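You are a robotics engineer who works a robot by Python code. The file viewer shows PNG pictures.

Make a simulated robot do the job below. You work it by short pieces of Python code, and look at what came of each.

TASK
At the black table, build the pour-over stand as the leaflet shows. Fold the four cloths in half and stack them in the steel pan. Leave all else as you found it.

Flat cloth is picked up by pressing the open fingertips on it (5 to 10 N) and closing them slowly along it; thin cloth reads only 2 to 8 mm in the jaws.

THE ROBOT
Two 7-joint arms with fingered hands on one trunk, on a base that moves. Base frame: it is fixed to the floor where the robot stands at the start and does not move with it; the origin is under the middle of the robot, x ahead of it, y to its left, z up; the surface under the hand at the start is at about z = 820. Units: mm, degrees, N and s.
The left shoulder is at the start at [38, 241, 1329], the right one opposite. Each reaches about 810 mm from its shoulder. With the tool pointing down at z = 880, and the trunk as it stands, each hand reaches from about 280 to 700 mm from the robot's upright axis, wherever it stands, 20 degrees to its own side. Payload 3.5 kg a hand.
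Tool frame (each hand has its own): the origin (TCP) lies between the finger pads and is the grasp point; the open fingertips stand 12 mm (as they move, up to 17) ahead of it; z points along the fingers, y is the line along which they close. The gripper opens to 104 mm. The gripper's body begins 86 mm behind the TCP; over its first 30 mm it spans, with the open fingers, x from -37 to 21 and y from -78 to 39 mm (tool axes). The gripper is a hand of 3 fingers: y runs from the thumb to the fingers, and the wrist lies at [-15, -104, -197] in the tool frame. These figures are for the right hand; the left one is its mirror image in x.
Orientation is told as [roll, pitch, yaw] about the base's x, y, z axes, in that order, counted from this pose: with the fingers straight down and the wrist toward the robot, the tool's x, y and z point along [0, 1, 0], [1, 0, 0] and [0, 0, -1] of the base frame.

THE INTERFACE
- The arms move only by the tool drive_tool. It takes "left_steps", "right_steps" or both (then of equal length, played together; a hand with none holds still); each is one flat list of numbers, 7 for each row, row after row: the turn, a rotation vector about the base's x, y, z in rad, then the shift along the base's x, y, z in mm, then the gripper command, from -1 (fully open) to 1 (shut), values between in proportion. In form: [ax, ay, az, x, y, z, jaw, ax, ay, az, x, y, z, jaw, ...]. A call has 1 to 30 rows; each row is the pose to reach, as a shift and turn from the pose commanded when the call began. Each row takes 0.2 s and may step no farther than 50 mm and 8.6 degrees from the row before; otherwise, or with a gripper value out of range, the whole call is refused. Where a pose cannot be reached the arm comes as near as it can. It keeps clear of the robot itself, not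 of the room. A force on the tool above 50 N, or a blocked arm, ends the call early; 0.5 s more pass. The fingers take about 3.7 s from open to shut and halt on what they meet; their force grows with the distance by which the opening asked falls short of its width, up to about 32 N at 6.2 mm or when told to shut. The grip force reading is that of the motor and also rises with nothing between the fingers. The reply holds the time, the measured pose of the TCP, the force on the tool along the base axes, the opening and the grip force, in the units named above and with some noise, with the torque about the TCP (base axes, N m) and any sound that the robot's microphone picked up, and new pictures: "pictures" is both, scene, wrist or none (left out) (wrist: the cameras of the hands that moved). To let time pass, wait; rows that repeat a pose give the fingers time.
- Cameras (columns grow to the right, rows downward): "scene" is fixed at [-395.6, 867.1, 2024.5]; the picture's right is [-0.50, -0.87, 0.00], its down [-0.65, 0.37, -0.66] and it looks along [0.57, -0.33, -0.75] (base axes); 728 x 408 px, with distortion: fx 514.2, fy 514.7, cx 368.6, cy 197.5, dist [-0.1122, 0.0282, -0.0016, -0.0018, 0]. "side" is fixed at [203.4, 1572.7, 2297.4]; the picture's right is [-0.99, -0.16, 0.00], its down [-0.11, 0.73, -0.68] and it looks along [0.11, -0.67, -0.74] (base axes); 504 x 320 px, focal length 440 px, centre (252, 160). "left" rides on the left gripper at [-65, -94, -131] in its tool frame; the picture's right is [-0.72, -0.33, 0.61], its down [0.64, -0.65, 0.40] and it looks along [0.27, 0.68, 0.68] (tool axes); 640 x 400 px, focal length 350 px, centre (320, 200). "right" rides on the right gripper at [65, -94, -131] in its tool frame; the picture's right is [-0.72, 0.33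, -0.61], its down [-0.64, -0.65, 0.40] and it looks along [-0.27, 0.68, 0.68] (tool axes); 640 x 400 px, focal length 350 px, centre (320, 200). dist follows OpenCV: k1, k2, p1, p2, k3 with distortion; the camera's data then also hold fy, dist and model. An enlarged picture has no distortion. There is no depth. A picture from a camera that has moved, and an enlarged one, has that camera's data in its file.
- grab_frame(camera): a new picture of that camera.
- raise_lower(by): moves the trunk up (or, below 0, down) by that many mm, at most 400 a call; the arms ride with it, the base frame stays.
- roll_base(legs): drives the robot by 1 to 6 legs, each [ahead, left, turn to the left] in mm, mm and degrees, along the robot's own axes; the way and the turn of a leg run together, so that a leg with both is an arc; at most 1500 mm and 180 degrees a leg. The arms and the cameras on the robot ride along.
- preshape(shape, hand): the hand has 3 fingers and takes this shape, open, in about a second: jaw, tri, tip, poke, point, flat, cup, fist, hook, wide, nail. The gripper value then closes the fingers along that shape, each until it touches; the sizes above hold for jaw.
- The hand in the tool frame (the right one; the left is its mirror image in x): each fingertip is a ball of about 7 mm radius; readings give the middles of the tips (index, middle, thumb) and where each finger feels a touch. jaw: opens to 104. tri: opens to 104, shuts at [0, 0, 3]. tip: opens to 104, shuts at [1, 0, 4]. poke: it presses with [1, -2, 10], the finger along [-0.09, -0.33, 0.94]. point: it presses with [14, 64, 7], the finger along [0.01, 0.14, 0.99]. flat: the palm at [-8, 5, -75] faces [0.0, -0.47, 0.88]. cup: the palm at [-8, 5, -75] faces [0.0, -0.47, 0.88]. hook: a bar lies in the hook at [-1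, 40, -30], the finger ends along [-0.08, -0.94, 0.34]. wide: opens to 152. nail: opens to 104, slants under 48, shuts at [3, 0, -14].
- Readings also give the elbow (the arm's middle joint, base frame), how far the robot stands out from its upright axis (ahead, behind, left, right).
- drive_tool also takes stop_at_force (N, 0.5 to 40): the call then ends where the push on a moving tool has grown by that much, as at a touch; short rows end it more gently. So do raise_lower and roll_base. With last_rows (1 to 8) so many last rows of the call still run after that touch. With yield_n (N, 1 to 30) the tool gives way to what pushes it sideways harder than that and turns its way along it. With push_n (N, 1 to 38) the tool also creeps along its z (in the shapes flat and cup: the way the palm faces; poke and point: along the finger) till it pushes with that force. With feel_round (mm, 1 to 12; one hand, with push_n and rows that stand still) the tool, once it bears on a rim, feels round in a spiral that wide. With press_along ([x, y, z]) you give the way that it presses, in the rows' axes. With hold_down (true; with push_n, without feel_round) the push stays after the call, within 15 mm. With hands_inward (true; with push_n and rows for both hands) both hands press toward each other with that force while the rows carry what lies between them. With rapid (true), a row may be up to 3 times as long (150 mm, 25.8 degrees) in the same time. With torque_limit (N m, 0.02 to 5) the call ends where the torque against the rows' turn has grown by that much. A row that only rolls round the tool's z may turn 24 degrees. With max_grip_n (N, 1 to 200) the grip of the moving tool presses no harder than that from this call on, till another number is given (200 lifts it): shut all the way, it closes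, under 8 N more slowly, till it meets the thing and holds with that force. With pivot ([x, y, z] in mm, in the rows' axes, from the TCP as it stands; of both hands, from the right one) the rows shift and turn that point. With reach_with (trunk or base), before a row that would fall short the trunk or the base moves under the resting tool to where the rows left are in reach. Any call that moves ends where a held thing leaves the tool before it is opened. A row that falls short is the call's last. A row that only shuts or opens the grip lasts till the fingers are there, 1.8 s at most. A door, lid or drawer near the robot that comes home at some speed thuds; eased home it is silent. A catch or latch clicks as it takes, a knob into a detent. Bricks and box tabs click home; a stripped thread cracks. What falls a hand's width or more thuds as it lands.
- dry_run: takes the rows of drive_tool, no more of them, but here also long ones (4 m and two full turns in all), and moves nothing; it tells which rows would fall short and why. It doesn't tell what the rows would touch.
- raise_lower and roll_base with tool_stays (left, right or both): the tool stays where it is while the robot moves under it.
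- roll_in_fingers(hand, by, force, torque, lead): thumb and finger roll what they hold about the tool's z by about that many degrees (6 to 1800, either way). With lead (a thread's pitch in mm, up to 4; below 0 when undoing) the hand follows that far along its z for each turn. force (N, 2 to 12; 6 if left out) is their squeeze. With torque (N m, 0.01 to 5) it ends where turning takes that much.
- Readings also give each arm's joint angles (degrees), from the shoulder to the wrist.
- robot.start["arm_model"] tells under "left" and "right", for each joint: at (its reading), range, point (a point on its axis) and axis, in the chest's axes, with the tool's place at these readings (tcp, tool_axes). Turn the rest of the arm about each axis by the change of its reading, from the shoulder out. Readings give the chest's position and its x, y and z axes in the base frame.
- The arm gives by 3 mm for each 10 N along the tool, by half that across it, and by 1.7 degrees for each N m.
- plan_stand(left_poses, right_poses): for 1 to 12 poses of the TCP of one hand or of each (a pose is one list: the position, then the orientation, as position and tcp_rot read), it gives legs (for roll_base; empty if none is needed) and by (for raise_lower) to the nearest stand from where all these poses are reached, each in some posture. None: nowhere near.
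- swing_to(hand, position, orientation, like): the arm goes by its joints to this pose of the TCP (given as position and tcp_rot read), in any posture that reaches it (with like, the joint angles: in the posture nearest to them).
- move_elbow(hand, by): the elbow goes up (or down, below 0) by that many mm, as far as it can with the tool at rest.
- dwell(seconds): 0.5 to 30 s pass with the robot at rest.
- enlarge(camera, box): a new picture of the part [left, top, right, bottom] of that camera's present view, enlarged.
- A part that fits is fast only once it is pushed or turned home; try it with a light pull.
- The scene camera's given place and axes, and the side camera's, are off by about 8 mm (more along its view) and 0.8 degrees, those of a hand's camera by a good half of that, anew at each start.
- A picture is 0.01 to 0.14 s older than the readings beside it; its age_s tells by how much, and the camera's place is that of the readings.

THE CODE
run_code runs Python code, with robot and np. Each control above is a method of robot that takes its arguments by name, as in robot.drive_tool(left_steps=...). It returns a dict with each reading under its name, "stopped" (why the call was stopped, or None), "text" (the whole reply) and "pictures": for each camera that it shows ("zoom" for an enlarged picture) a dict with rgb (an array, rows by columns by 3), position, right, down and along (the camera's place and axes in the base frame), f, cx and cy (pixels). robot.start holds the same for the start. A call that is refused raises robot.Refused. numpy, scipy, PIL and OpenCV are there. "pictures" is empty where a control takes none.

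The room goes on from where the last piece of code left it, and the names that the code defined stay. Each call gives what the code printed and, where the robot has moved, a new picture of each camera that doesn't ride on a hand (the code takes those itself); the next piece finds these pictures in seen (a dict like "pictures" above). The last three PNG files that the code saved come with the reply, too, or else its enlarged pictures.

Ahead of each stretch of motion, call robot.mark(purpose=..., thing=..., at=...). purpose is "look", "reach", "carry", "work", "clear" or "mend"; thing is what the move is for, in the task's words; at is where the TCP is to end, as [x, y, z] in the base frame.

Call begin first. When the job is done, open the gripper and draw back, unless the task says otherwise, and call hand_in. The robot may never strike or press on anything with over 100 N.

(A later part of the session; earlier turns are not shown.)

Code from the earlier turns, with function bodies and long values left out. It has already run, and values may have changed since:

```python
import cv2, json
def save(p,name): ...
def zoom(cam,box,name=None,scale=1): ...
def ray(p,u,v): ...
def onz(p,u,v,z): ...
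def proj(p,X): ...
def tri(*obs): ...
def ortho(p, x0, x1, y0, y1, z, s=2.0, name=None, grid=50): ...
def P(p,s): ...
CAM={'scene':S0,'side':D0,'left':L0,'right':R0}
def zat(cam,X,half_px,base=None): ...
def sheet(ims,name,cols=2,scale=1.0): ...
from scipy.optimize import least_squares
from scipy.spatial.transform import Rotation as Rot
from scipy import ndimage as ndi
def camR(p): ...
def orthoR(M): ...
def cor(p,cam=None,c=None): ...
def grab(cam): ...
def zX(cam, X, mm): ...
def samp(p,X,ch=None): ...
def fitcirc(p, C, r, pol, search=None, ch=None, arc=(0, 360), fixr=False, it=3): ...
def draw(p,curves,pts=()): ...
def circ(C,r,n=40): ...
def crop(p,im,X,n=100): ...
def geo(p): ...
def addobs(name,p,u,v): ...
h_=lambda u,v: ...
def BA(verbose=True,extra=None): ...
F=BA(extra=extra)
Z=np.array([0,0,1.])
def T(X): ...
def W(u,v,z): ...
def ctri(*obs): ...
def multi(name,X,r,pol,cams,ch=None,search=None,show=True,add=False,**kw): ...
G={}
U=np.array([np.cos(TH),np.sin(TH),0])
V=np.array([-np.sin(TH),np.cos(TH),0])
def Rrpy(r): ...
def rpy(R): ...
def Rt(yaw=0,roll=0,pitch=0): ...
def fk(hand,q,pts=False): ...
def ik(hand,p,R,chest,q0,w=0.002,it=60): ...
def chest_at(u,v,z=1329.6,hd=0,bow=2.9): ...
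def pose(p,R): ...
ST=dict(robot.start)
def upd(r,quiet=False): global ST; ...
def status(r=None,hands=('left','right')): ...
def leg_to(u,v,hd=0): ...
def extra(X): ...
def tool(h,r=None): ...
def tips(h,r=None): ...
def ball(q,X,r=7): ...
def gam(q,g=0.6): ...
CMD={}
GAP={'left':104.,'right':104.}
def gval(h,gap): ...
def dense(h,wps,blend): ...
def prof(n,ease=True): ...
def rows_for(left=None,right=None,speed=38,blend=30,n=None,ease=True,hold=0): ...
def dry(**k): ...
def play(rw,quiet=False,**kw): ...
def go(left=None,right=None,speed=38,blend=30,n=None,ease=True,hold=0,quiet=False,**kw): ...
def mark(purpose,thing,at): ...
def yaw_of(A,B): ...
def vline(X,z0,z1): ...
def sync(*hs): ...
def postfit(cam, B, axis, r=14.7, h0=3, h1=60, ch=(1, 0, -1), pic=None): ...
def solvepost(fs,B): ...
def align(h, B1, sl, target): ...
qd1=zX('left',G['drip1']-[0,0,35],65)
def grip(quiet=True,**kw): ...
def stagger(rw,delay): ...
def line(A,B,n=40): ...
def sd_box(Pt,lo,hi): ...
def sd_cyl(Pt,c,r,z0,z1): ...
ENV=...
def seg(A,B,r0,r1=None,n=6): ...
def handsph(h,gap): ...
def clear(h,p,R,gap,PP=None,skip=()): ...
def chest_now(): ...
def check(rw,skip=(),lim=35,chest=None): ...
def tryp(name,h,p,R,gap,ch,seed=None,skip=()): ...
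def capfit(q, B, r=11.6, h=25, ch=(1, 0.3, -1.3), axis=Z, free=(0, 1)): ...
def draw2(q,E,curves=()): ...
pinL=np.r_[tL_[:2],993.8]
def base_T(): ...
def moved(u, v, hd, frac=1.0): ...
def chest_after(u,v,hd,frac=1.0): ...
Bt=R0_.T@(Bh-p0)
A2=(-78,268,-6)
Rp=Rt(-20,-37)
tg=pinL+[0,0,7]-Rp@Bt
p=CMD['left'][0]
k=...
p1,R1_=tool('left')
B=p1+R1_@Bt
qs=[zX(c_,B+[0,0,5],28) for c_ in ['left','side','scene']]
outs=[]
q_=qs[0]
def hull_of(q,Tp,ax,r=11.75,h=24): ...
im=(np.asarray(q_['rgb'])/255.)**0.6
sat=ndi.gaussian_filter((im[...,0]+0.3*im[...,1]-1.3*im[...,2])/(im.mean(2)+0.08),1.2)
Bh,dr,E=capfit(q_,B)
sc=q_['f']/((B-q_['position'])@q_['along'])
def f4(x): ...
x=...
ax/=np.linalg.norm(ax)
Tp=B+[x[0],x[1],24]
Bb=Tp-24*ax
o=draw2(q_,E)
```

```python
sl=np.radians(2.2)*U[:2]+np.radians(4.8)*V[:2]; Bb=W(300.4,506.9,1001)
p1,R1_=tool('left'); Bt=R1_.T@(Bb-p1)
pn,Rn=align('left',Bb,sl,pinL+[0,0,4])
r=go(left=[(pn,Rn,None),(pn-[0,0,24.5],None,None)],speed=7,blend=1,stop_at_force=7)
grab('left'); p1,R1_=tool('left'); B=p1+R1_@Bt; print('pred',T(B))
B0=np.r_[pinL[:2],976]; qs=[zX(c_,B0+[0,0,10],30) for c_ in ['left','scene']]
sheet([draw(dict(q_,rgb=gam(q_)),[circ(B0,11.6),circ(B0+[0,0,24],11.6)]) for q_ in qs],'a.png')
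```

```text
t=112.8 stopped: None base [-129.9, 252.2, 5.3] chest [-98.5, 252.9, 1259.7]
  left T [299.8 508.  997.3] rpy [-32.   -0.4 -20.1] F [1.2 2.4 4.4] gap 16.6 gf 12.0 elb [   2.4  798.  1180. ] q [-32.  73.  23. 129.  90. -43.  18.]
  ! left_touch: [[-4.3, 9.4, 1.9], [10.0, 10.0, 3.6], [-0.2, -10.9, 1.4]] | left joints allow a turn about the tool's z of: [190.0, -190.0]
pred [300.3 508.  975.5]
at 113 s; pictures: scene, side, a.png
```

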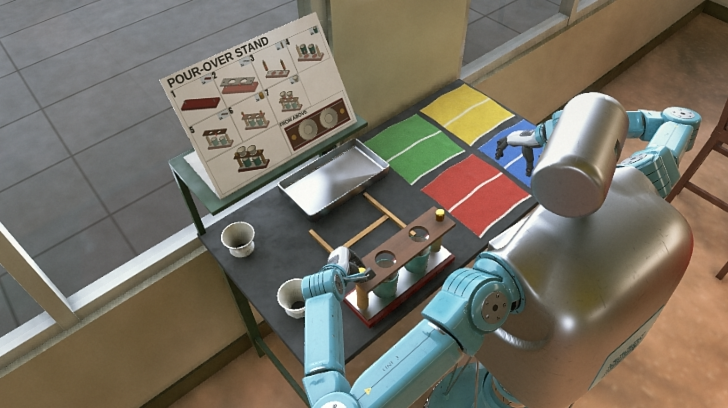

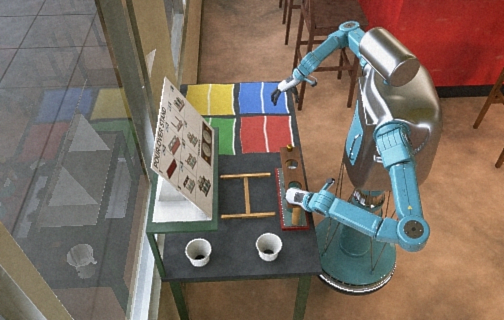

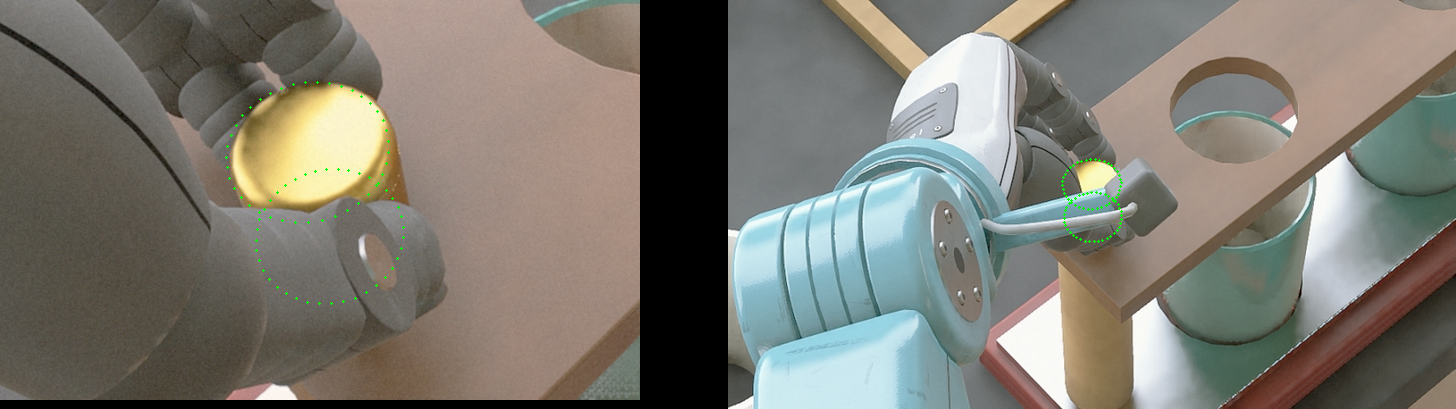

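```python
D1=G['drip1']; qs=[qd1,zX('scene',D1-[0,0,35],60),zX('side',D1-[0,0,35],60)]
def prof_(C,pr): return [circ([C[0],C[1],z],r,50) for z,r in pr]
pr=[(888.7,46.8),(868,38.5),(848,30.5),(832,34),(828,34),(819.3,24)]
sheet([draw(dict(q_,rgb=gam(q_,0.9)),prof_(D1,pr)) for q_ in qs]+[gam(qd1,0.9)],'a.png')
```

```text
at 113 s; pictures: a.png
```

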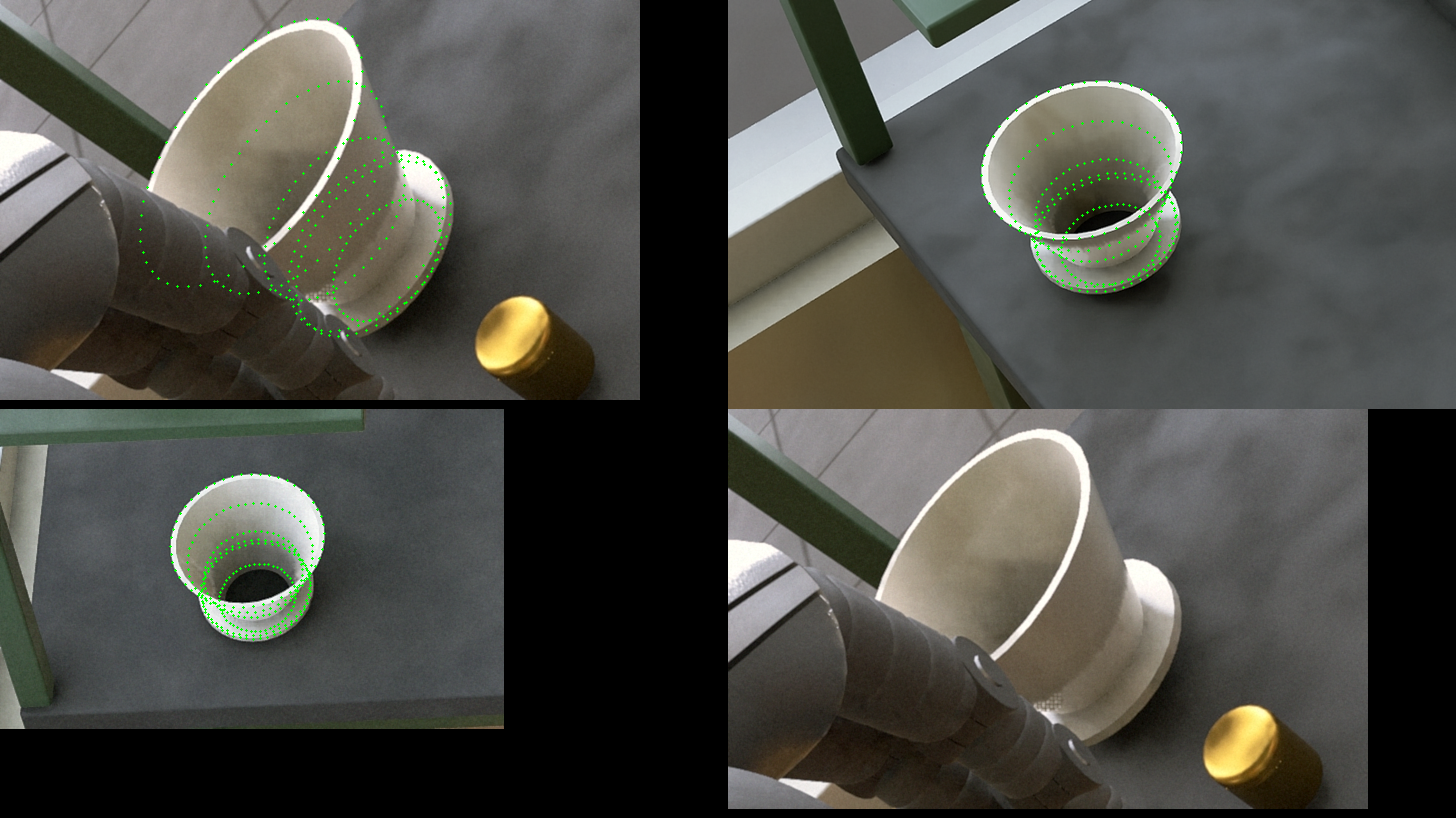

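```python
def dgrasp(D,yaw,a=50):
    R=Rt(yaw,-a); zh=R[:,2].copy(); zh[2]=0; zh/=np.linalg.norm(zh)
    return np.r_[D[:2],868]-1.8*zh,R
gd2,Rd2=dgrasp(G['drip2'],25)
p=CMD['left'][0]; GAP['left']=46
k=dict(left=[(p+[0,0,40]+10*V,None,46),(W(335,640,1030),Rt(5,-45),90),(gd2-75*Rd2[:,2]+[0,0,25],Rd2,104),(gd2-45*Rd2[:,2],Rd2,104)],speed=34,blend=30)
check(rows_for(**k)); dry(left=k['left']+[(gd2,None,None)],speed=45); GAP['left']=0
ch=chest_now(); q=tryp('d2','left',gd2,Rd2,104,ch)
for y in (-20,-5,10):
    tryp('holeR %d'%y,'left',W(301,316,1017),Rt(y,-50),76,ch,seed=q); tryp('holeR hi %d'%y,'left',W(311,330,1045),Rt(y,-50),76,ch,seed=q)
for y in (-20,-5,10): tryp('holeL %d'%y,'left',W(301,432,1017),Rt(y,-50),100,ch,seed=q)
gd1,Rd1=dgrasp(G['drip1'],62); tryp('d1','left',gd1,Rd1,104,ch,seed=[7,45,-8,113,9,-68,102])
```

```text
check left 12 rows, ik err 0 {'stand': (18, 0), 'pins': (10, 0), 'drip2': (12, 11)} elbow [ -35.9  740.3 1070.7] q [-20.  48.  17.  96.  90. -30.  17.]
dry: 11 rows; every row is in reach
left fingertips at the last pose, as now bent (base frame): [[296.0, 707.0, 870.0], [291.0, 717.0, 857.0], [270.0, 693.0, 867.0]]
d2 err 0/0.0 q [-15.  52.   3.  93.  89. -20.  21.] elb [ -14.  745. 1074.] wr [251. 737. 983.] {'table': 29, 'drip2': 3}
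holeR -20 err 0/0.0 q [ 17.  48. -27. 132.  63. -51.  52.] elb [  88.  713. 1058.] wr [ 258.  503. 1132.] {'stand': 22}
holeR hi -20 err 0/0.0 q [ 21.  52. -25. 132.  69. -52.  53.] elb [ 100.  726. 1078.] wr [ 268.  517. 1160.] {}
holeR -5 err 0/0.0 q [  6.  39. -20. 141.  39. -60.  67.] elb [  47.  680. 1016.] wr [ 211.  485. 1132.] {'stand': 22}
holeR hi -5 err 0/0.0 q [ 12.  44. -19. 142.  45. -61.  71.] elb [  70.  702. 1040.] wr [ 221.  499. 1160.] {}
holeR 10 err 19/3.2 q [  1.  29. -21. 142.  21. -64.  75.] elb [ 20. 640. 988.] wr [ 193.  462. 1118.] {'stand': 22}
holeR hi 10 err 23/4.8 q [ 11.  40. -22. 142.  30. -64.  83.] elb [  66.  682. 1022.] wr [ 214.  481. 1148.] {}
holeL -20 err 0/0.0 q [ -6.  71.  -5. 127. 100. -37.  22.] elb [  34.  786. 1153.] wr [ 258.  619. 1132.] {'stand': 25, 'pins': 37}
holeL -5 err 0/0.0 q [-22.  68.   6. 137.  67. -31.  55.] elb [   1.  786. 1145.] wr [ 211.  601. 1132.] {'stand': 26}
holeL 10 err 10/2.9 q [-22.  50.   9. 142.  48. -44.  66.] elb [ -42.  742. 1074.] wr [ 184.  584. 1123.] {'stand': 25, 'pins': 38}
d1 err 0/0.0 q [ 48.  24. -18.  34.  -1. -21.  99.] elb [ 220.  595. 1073.] wr [482. 630. 983.] {'table': 29, 'drip1': 3}
at 113 s; pictures: scene, side
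```

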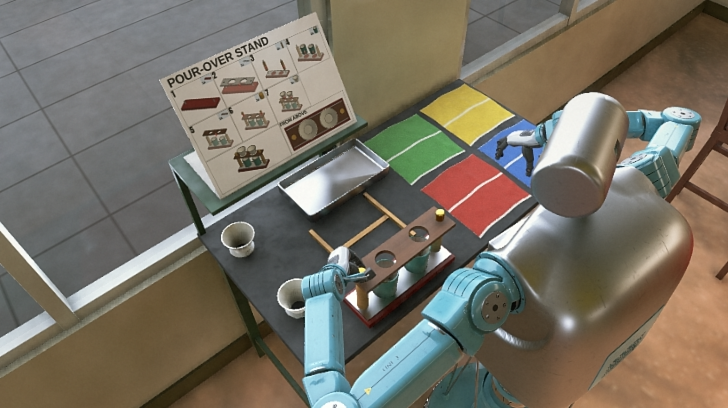

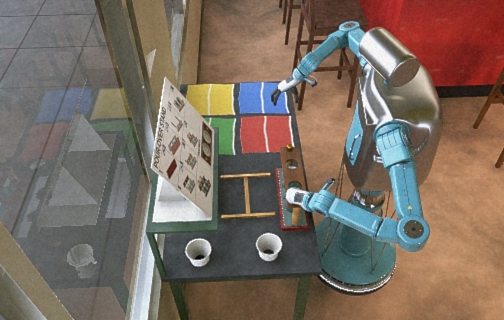

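```python
mark('clear','second brass cap',p+[0,0,40])
grip(left=46)
mark('reach','first dripper',gd2)
k['left'][1]=(W(335,640,1030),Rt(5,-45),104)
r=go(**k)
if ST['left_finger_gap']>100:
    r=go(left=[(gd2,None,None)],speed=14,stop_at_force=5)
    if not r['stopped']:
        grip(left=0,max_grip_n=12)
grab('left'); print(ST['left_fingertips'])
pr=[(888.7,46.8),(831.3,35),(827.3,35)]
sheet([draw(dict(q_,rgb=gam(q_,0.9)),prof_(G['drip2'],pr)) for q_ in [cor(CAM['left']),zX('side',gd2,80)]],'a.png')
```

```text
grip {'left': (44.6, 0.0, None)} t 115.2
t=118.0 stopped: None base [-129.9, 252.3, 5.3] chest [-98.1, 253.2, 1259.5]
  left T [399.1 666.8 896.8] rpy [-50.    0.1  25.1] F [0.8 3.  2.4] gap 97.2 gf 0.1 elb [ -36.   738.4 1068. ] q [-20.  48.  18.  96.  89. -31.  17.]
  ! left joints allow a turn about the tool's z of: [0.0, 0.0]
[[-5.6, 58.0, 3.6], [10.7, 59.1, 4.8], [0.3, -59.5, 0.9]]
at 118 s; pictures: scene, side, a.png
```

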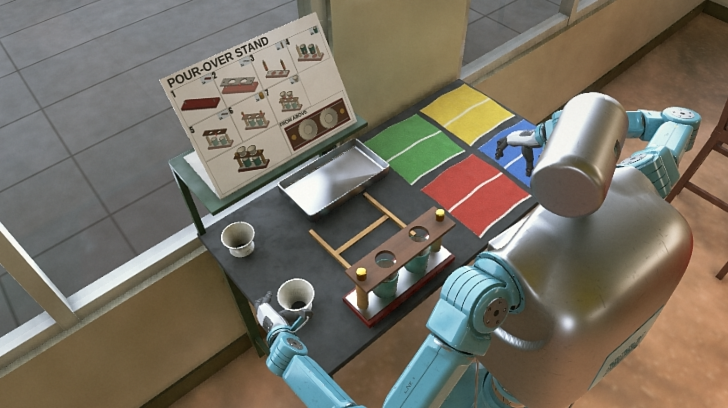

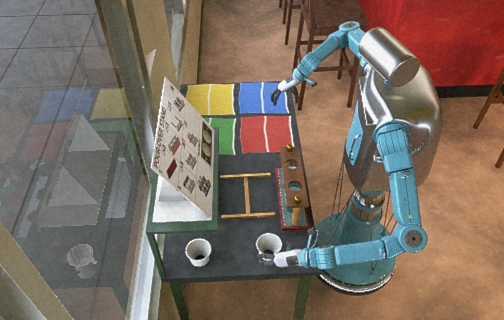

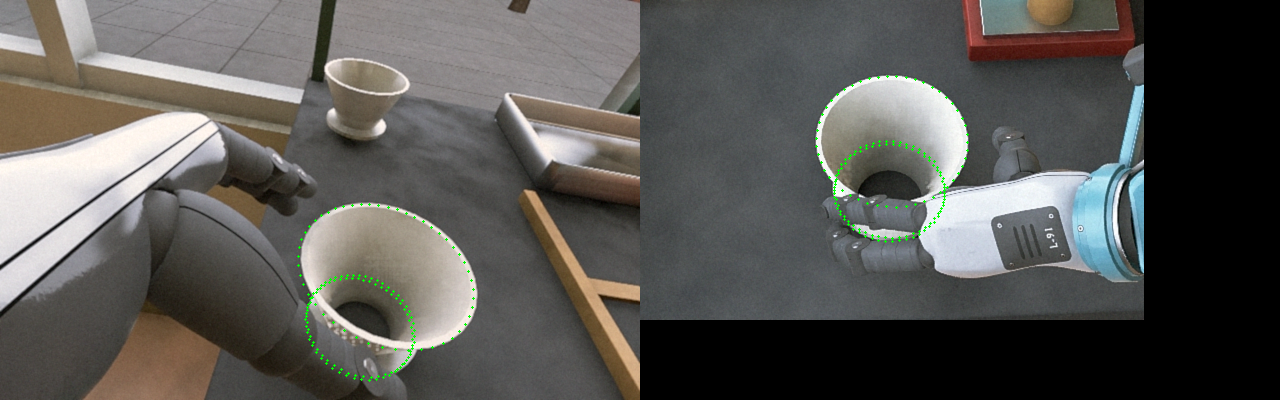

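```python
r=go(left=[(gd2,None,None)],speed=14,stop_at_force=5)
if not r['stopped']:
    grip(left=0,max_grip_n=12)
grab('left'); print(ST['left_fingertips']); ims=[]
rim=multi('rim',G['drip2'],46.8,-1,['left','scene'],search=3)
sheet([draw(dict(q_,rgb=gam(q_,0.9)),prof_(G['drip2'],pr)) for q_ in [cor(CAM['left']),zX('side',gd2,80)]],'a.png')
```

```text
t=122.3 stopped: None base [-129.9, 252.3, 5.3] chest [-98.1, 253.2, 1259.5]
  left T [413.7 636.1 869.2] rpy [-50.    0.1  25.1] F [1.8 3.3 3.3] gap 97.9 gf 0.0 elb [ -20.5  724.1 1049. ] q [-14.  45.  10.  94.  82. -28.  20.]
  ! left_touch: [[-7.9, 42.0, -22.2], -, -] | left joints allow a turn about the tool's z of: [0.0, 0.0]
grip {'left': (77.4, 12.1, [[-9.3, 37.8, -22.0], [8.9, 26.5, 3.4], [-1.3, -39.1, -0.4]])} t 124.9
[[-5.9, 50.0, 5.2], [10.9, 31.7, 4.1], [-0.3, -43.3, 3.9]]
rim [('left', [282.5, 703.8, 888.8], np.float64(46.7), 0.56), ('scene', [281.7, 701.7, 888.8], np.float64(48.23), 0.52)]
   -> [278.4 702.9 893.6] [0.6, 0.6] T [410.7 634.8 893.6]
at 125 s; pictures: scene, side, a.png
```

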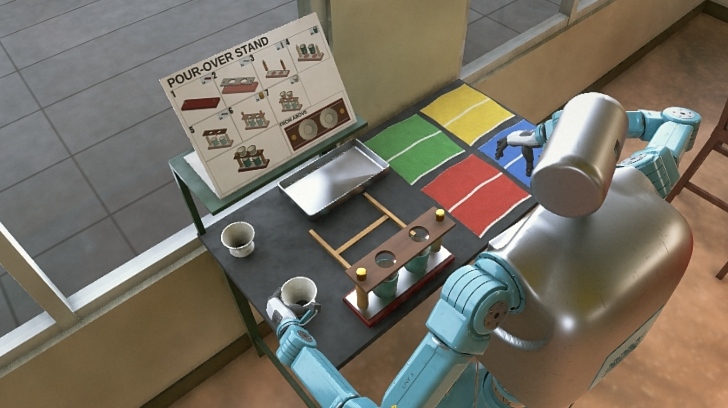

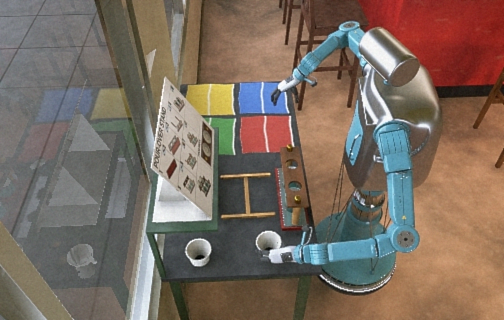

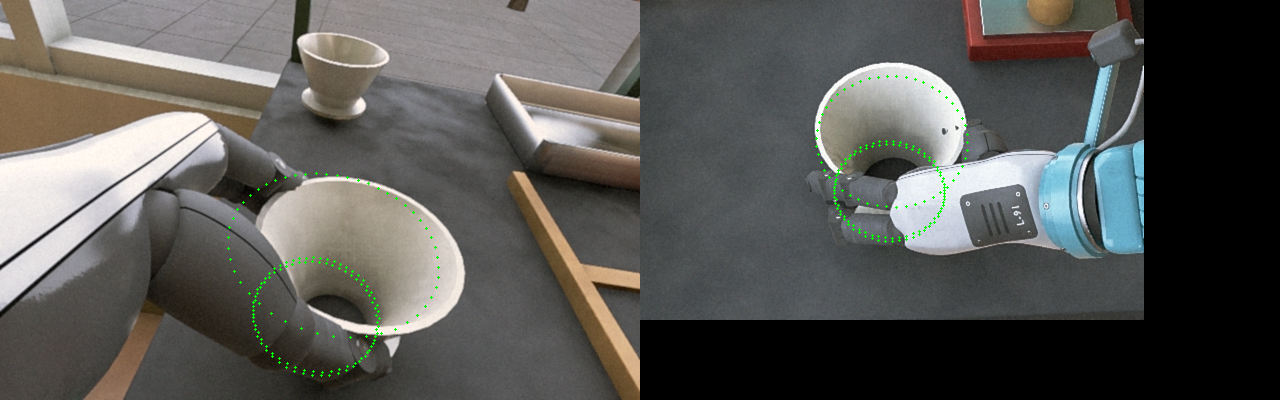

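```python
def ringpts(C,ax,r,n=90):
    a_=np.cross(ax,[1,0,0]); a_/=np.linalg.norm(a_); b_=np.cross(ax,a_); t=np.linspace(0,2*np.pi,n,endpoint=False); d=np.cos(t)[:,None]*a_+np.sin(t)[:,None]*b_
    return C+r*d,d
def fit3d(qs,C,ax,r,ss=(8,4,2,1.5),pol=-1):
    C=np.array(C,float); ax=np.array(ax,float)
    for s in ss:
        rays=[];Es=[]
        for q in qs:
            _,d=ringpts(C,ax,r); rr=np.linspace(r-s,r+s,61); g=samp(q,C+d[:,None]*rr[None,:,None]); ok=~np.isnan(g).any(1); g=np.nan_to_num(g)
            dg=pol*ndi.gaussian_filter1d(g,1.5,axis=1,order=1); j=dg[:,2:-2].argmax(1)+2; w=dg[np.arange(len(j)),j]; ok&=(w>0.2*np.percentile(w[ok],80))&(g[np.arange(len(j)),np.maximum(j-int(1.2*30/s),0)]>0.55*np.percentile(g,90))
            E=(C+d*rr[j][:,None])[ok]; Es.append(E); rays.append((q['position'],E-q['position']))
        def f(x):
            a=np.r_[x[3:5],1]; a/=np.linalg.norm(a); o=[]
            for p_,d_ in rays:
                t=((x[:3]-p_)@a)/(d_@a); o.append(np.linalg.norm(p_+d_*t[:,None]-x[:3],axis=1)-r)
            return np.concatenate(o)
        x=least_squares(f,np.r_[C,ax[:2]/ax[2]],loss='cauchy',f_scale=max(s/6,0.25),x_scale=[1,1,1,.02,.02]).x
        C=x[:3]; ax=np.r_[x[3:5],1]; ax/=np.linalg.norm(ax)
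    return C,ax,Es,float(np.median(abs(f(x))))
def dfit(C,ax=Z,cams=('left','side','scene'),name='a.png',ss=(8,4,2,1.5)):
    qs=[zX(c_,C-[0,0,20],75) for c_ in cams]
    C,ax,Es,e_=fit3d(qs,C,ax,46.8,ss); foot=C-69.4*ax
    print('rim',T(C),'lean',np.degrees(T(ax))[:2],'foot',T(foot),'err %.2f'%e_,[len(E) for E in Es])
    sheet([draw(dict(q_,rgb=gam(q_,0.9)),[ringpts(C,ax,46.8,50)[0],ringpts(C-57.4*ax,ax,35,40)[0],ringpts(C-61.4*ax,ax,35,40)[0]]) for q_ in qs],name)
    return C,ax
C,ax=dfit(W(417,625,891))
```

```text
rim [414.5 625.2 890.4] lean [2.7 0.1] foot [411.2 625.1 821. ] err 0.22 [59, 68, 69]
at 125 s; pictures: a.png
```

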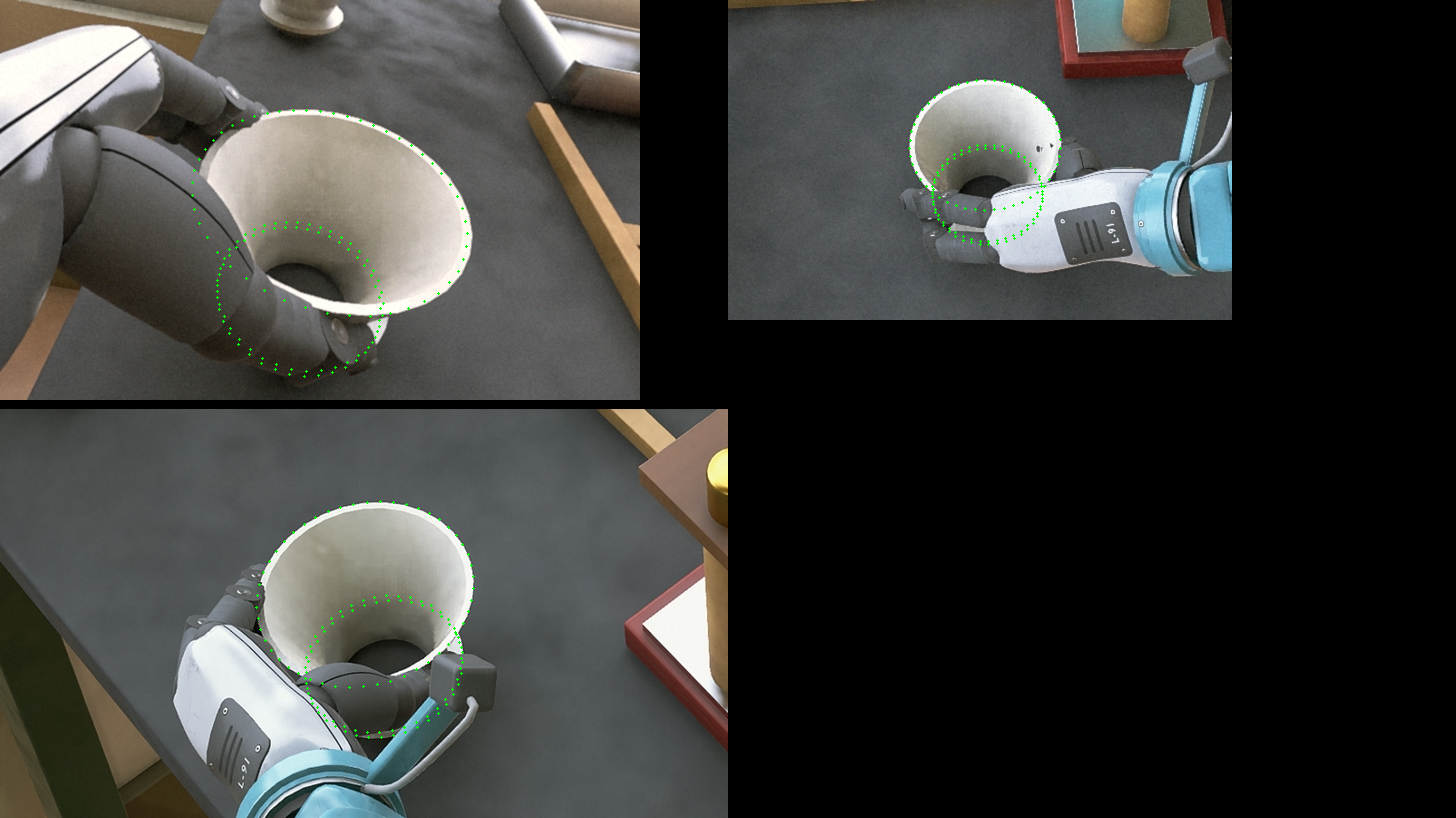

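```python
p0,R0_=tool('left'); Ct=R0_.T@(C-p0); At=R0_.T@ax; print(Ct,At)
mark('carry','first dripper',W(301,325,1017))
r=go(left=[(CMD['left'][0]+[0,0,30],None,None)],speed=12); grab('left'); print(ST['left_fingertips'])
p1,R1_=tool('left'); C,ax=dfit(p1+R1_@Ct,R1_@At); print(R1_.T@(C-p1),np.round(R1_.T@ax,3).tolist(),np.round(At,3).tolist())
```

```text
[-22.8  -3.2  -5.8] [-0.8  0.  -0.6]
t=126.0 stopped: None base [-129.9, 252.3, 5.3] chest [-98.1, 253.3, 1259.5]
  left T [414.  636.1 898.5] rpy [-49.9   0.1  25.1] F [0.9 2.3 0. ] gap 75.2 gf 12.1 elb [ -24.4  735.  1062. ] q [-16.  48.  13.  99.  78. -30.  28.]
  ! left_touch: [[-8.8, 38.7, -21.6], [9.3, 28.3, 3.9], [-1.9, -38.4, 1.3]] | left joints allow a turn about the tool's z of: [0.0, 0.0]
[[-6.8, 48.8, 5.3], [11.2, 32.5, 3.7], [0.2, -43.5, 3.8]]
rim [416.2 625.8 919.6] lean [ 3.1 -0.5] foot [412.5 626.4 850.3] err 0.23 [51, 67, 71]
[-22.8  -2.4  -5.7] [-0.784, 0.043, -0.619] [-0.777, 0.042, -0.628]
at 126 s; pictures: scene, side, a.png
```

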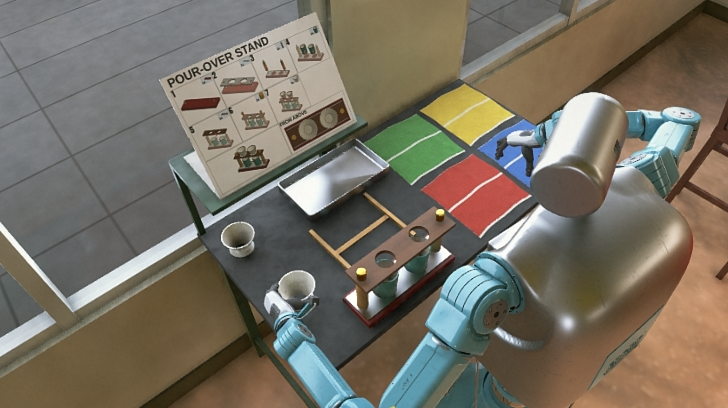

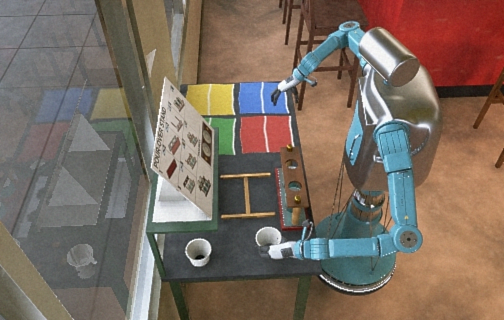

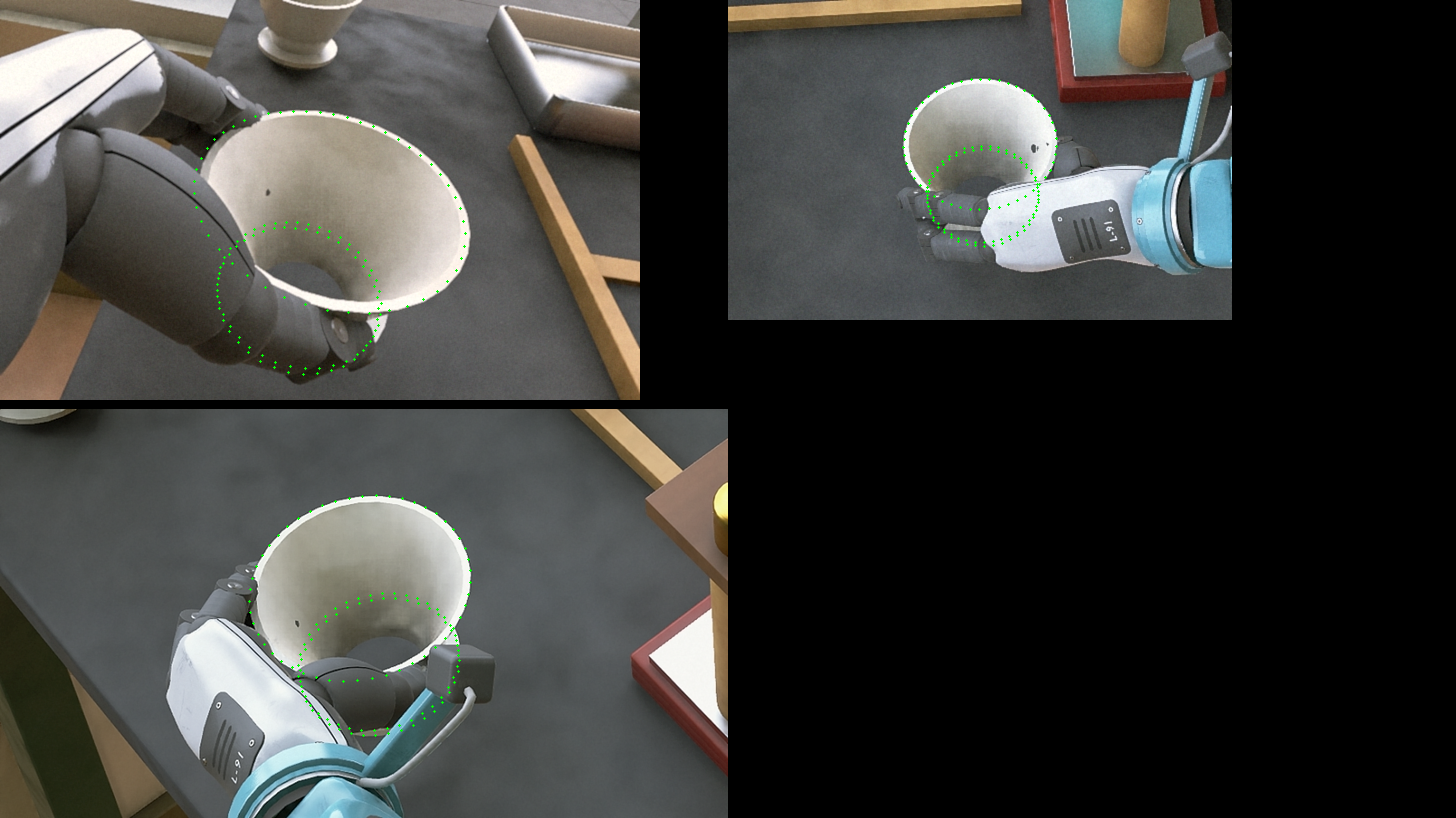

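```python
Ct=R1_.T@(C-p1); At=R1_.T@ax; Ft=Ct-69.4*At
def dpose(foot,yaw,a=50):
    R=Rt(yaw,-a); v=R@At; R=Rot.from_rotvec(np.cross(v,Z)/max(np.linalg.norm(np.cross(v,Z)),1e-9)*np.arccos(np.clip(v@Z,-1,1))).as_matrix()@R
    return foot-R@Ft,R
hole=F['tBR']; print(T(hole))
k=dict(left=[dpose(W(420,620,950),20),dpose(W(405,520,1012),5),dpose(W(345,350,1010),-12),dpose(hole+[0,0,20],-16),dpose(hole+[0,0,7],-16)],speed=28,blend=40)
check(rows_for(**k)); rr=dry(**k)
```

```text
[302. 316. 976.]
check left 18 rows, ik err 0 {'drip2': (2, 0)} elbow [  76.2  718.5 1057.7] q [ 13.  49. -23. 135.  60. -48.  55.]
dry: 18 rows; every row is in reach
left fingertips at the last pose, as now bent (base frame): [[287.0, 367.0, 1035.0], [272.0, 379.0, 1022.0], [196.0, 379.0, 1027.0]]
at 126 s; pictures: scene, side
```

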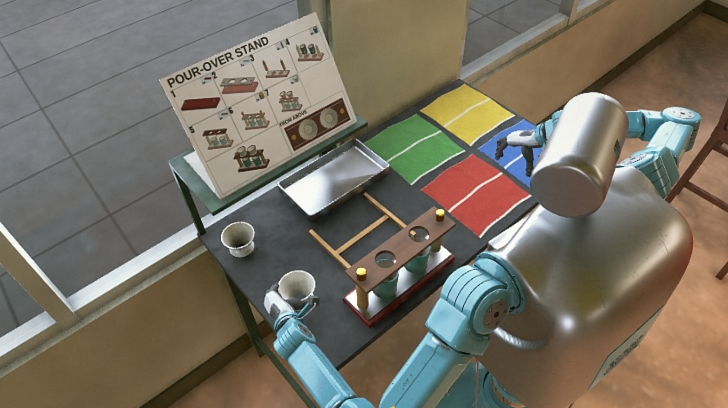

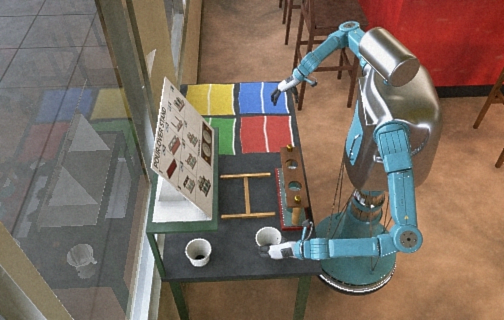

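```python
ENV.pop('drip2')
r=go(**k); grab('left'); print(ST['left_fingertips'])
p1,R1_=tool('left'); C,ax=dfit(p1+R1_@Ct,R1_@At,ss=(5,3,2,1.5)); print(R1_.T@(C-p1),np.round(R1_.T@ax,3).tolist(),'hole',T(hole))
```

```text
t=130.0 stopped: None base [-129.9, 252.3, 5.3] chest [-98.0, 253.2, 1259.2]
  left T [ 307.9  324.7 1031.5] rpy [-51.7  -2.4 -15.8] F [ 1.5  3.9 -0.9] gap 74.9 gf 12.0 elb [  76.2  718.  1057. ] q [ 13.  49. -22. 135.  60. -49.  55.]
  ! left_touch: [[-8.7, 38.7, -21.7], [9.2, 27.9, 4.2], [-2.4, -38.2, 1.3]] | left joints allow a turn about the tool's z of: [20.0, -120.0]
[[-5.5, 50.2, 4.6], [10.9, 31.5, 4.8], [0.2, -43.5, 3.8]]
rim [ 301.9  315.9 1052.2] lean [-0.3  0.2] foot [302.4 315.7 982.8] err 0.36 [42, 63, 57]
[-22.6  -2.5  -5. ] [-0.784, 0.035, -0.62] hole [302. 316. 976.]
at 130 s; pictures: scene, side, a.png
```

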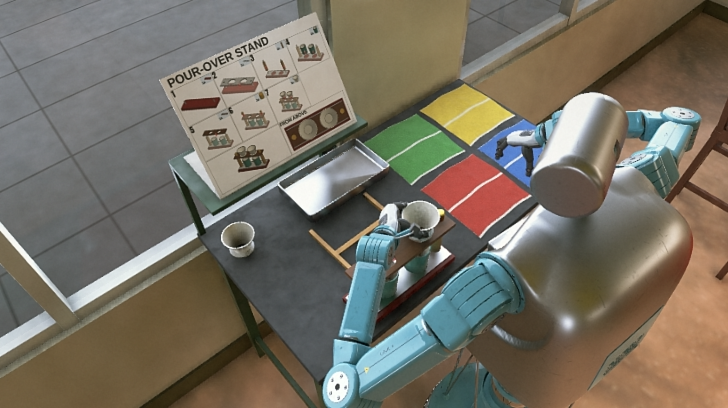

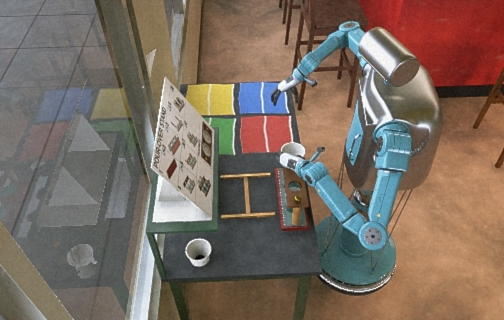

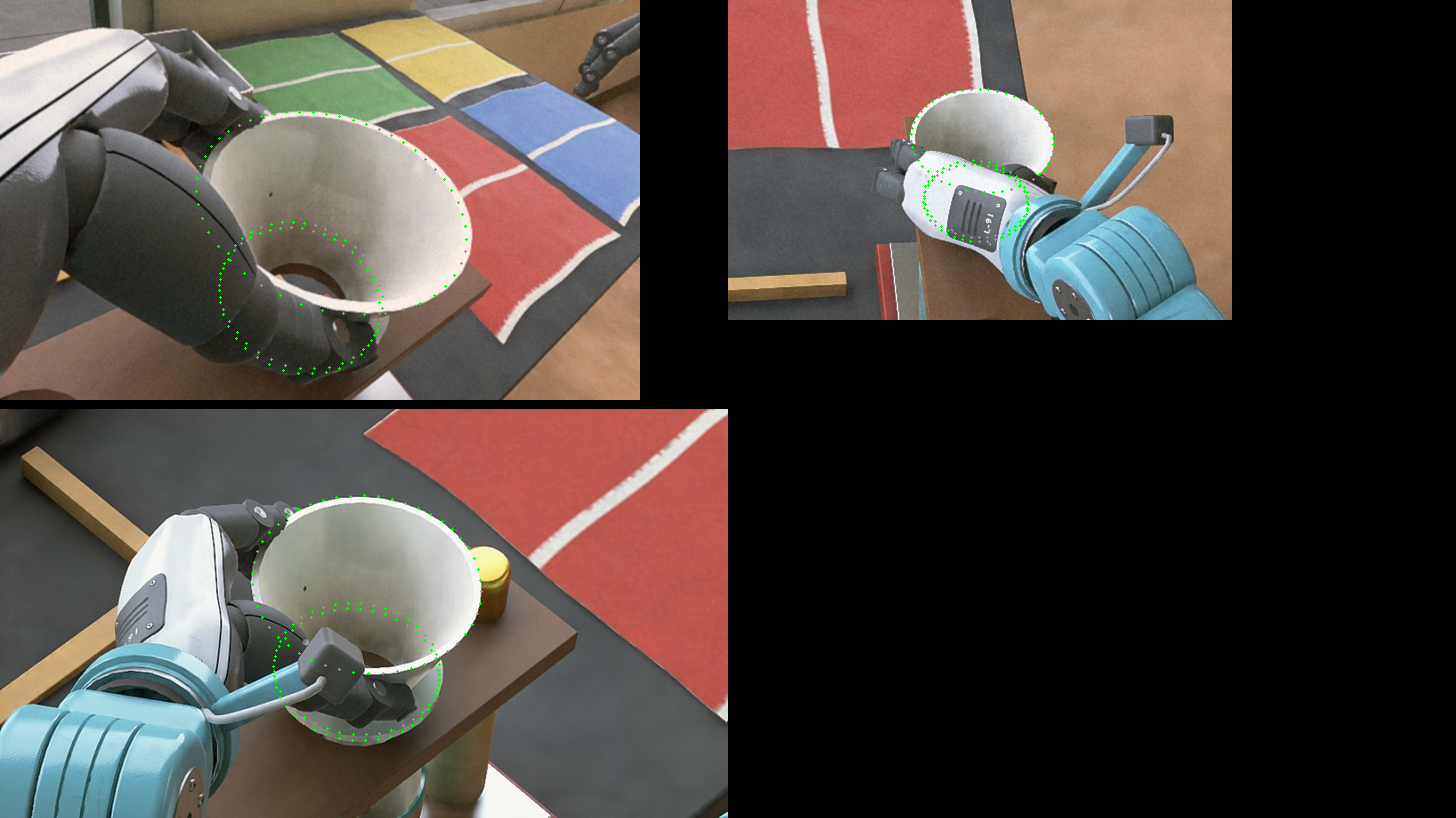

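```python
p=CMD['left'][0]
r=go(left=[(p-[0,0,17],None,None)],speed=5,stop_at_force=4); grab('left')
p1,R1_=tool('left'); C,ax=dfit(p1+R1_@Ct,R1_@At,ss=(4,3,2,1.5))
```

```text
t=131.5 stopped: None base [-129.9, 252.2, 5.3] chest [-98.2, 253.1, 1259.2]
  left T [ 308.2  324.1 1015.7] rpy [-51.8  -2.5 -15.8] F [1.3 3.6 2.7] gap 74.9 gf 11.7 elb [  69.7  716.2 1053. ] q [ 12.  48. -24. 133.  59. -46.  53.]
  ! left_touch: [[-9.4, 38.5, -22.3], [9.3, 27.4, 3.9], [-2.8, -38.8, 1.4]] | left joints allow a turn about the tool's z of: [20.0, -120.0]
rim [ 302.1  315.2 1036.6] lean [-0.5 -0.1] foot [302.7 315.3 967.2] err 0.29 [40, 63, 62]
at 132 s; pictures: scene, side, a.png
```

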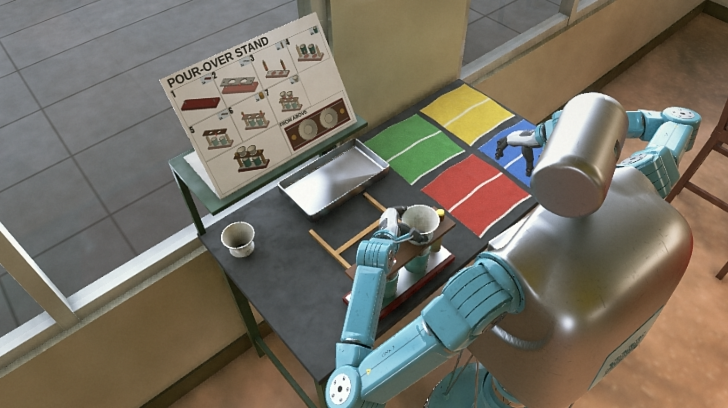

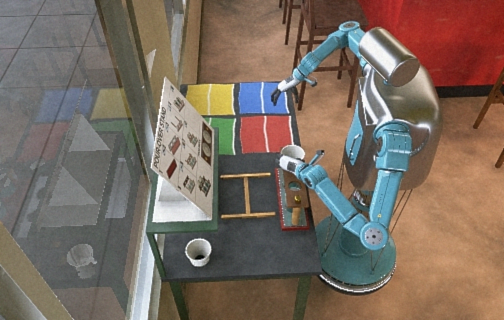

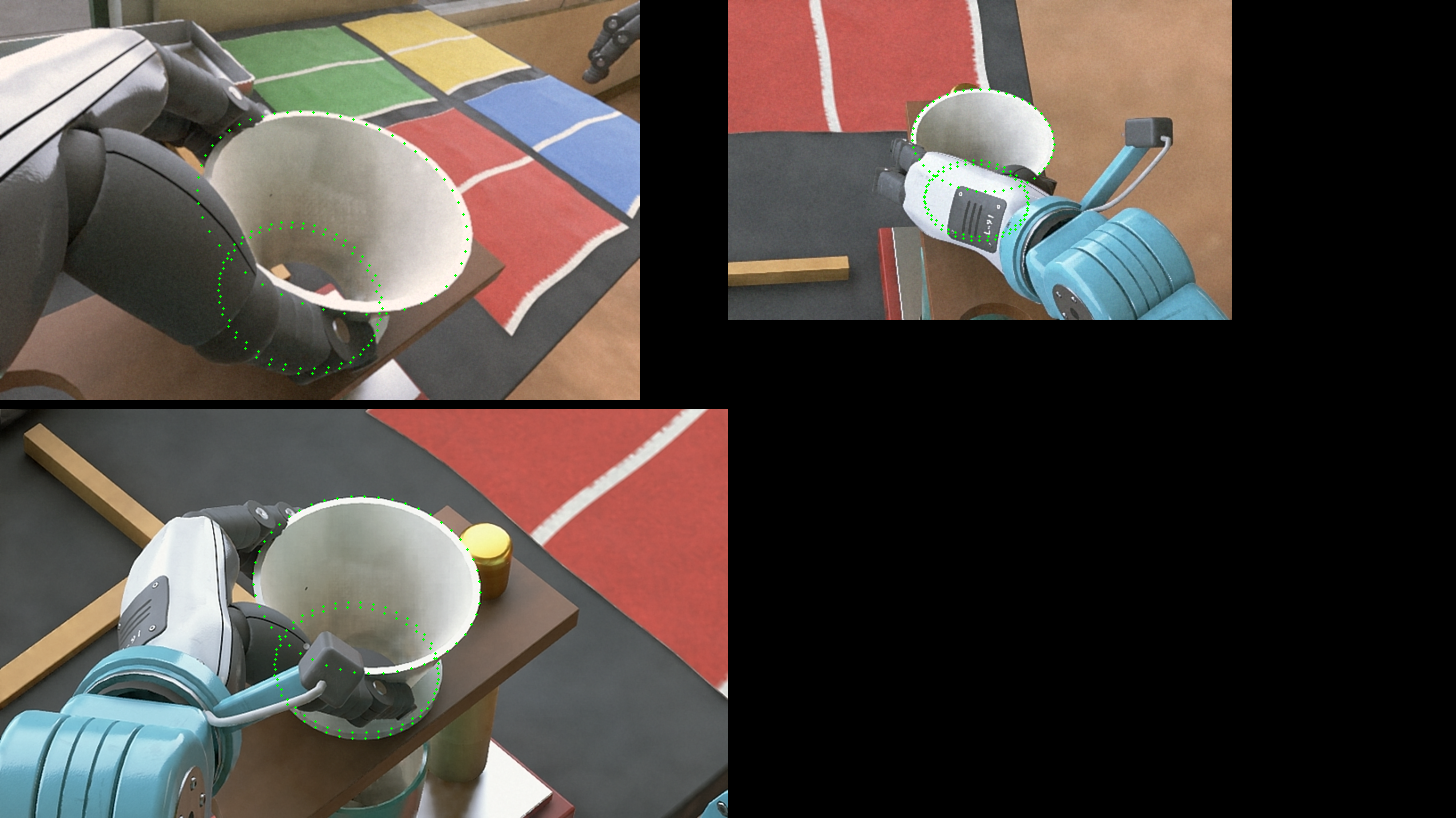

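```python
G['dripR']=C.copy()
p,R=CMD['left']
mark('clear','first dripper',p-60*R[:,2])
grip(left=104)
Rd1=Rt(60,-50); zh=Rd1[:,2].copy(); zh[2]=0; zh/=np.linalg.norm(zh)
gd1=np.r_[G['drip1'][:2],868]-7.5*zh+2.5*Rd1[:,1]
ENV['dripR']=lambda p_:sd_cyl(p_,T(G['dripR']),47,976,1037)
k=dict(left=[(p-70*R[:,2],None,None),(W(450,540,1050),Rt(25,-50),None),(gd1-110*Rd1[:,2]+[0,0,15],Rd1,None),(gd1-45*Rd1[:,2],Rd1,None)],speed=38,blend=35)
check(rows_for(**{**k,'left':k['left']+[(gd1,None,None)]})); rr=dry(left=k['left']+[(gd1,None,None)],speed=45)
```

```text
grip {'left': (101.5, 0.0, None)} t 133.1
check left 19 rows, ik err 0 {'table': (29, 18), 'drip1': (1, 18), 'dripR': (5, 0)} elbow [ 215.1  597.6 1067.7] q [ 47.  23. -12.  36.   6. -20.  86.]
dry: 16 rows; every row is in reach
left fingertips at the last pose, as now bent (base frame): [[554.0, 824.0, 871.0], [544.0, 828.0, 857.0], [511.0, 713.0, 868.0]]
at 133 s; pictures: scene, side
```

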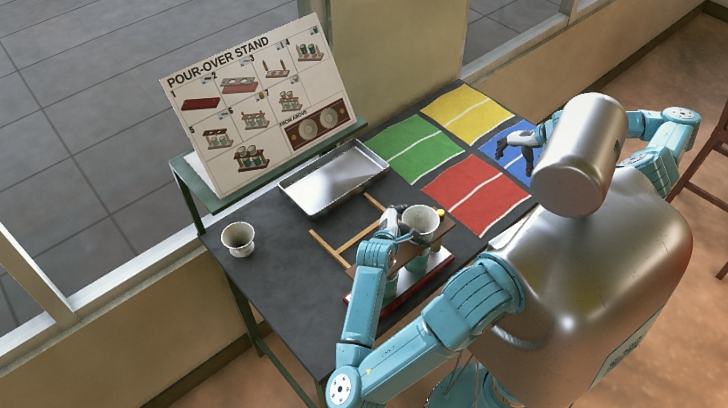

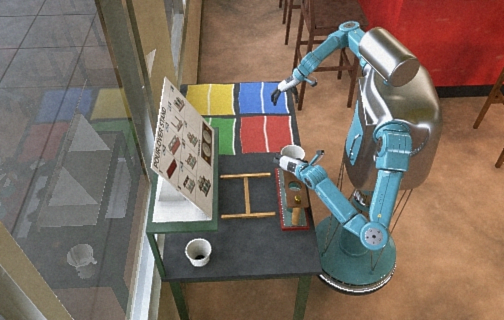

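```python
mark('reach','second dripper',gd1)
r=go(**k); grab('left'); print(ST['left_fingertips'])
qs=[zX('left',G['drip1']-[0,0,20],75)]; C,rr_,e_,E=fitcirc(qs[0],G['drip1'],46.8,-1,search=4); print(T(C),rr_,e_,T(G['drip1']))
C2,ax2=dfit(G['dripR'],cams=('side','scene'),name='b.png',ss=(3,2,1.5))
sheet([draw(qs[0],[E])],'a.png')
```

```text
t=137.1 stopped: None base [-129.9, 252.2, 5.3] chest [-98.0, 253.1, 1259.2]
  left T [640.3 668.4 897.5] rpy [-50.1   0.2  59.9] F [-0.5  0.1  3.2] gap 100.8 gf 0.1 elb [ 172.5  628.4 1043. ] q [ 36.  29.  -7.  58.  10. -32.  84.]
  ! left joints allow a turn about the tool's z of: [50.0, -60.0]
[[-5.8, 58.1, 3.6], [12.2, 59.6, 3.8], [0.1, -60.3, 1.4]]
[677.8 645.2 888.6] 47.187504700541325 0.08631746229886872 [675.  645.9 888.6]
rim [ 301.8  315.2 1036.2] lean [-0.   0.3] foot [301.8 314.9 966.9] err 0.17 [89, 88]
at 137 s; pictures: scene, side, b.png, a.png
```

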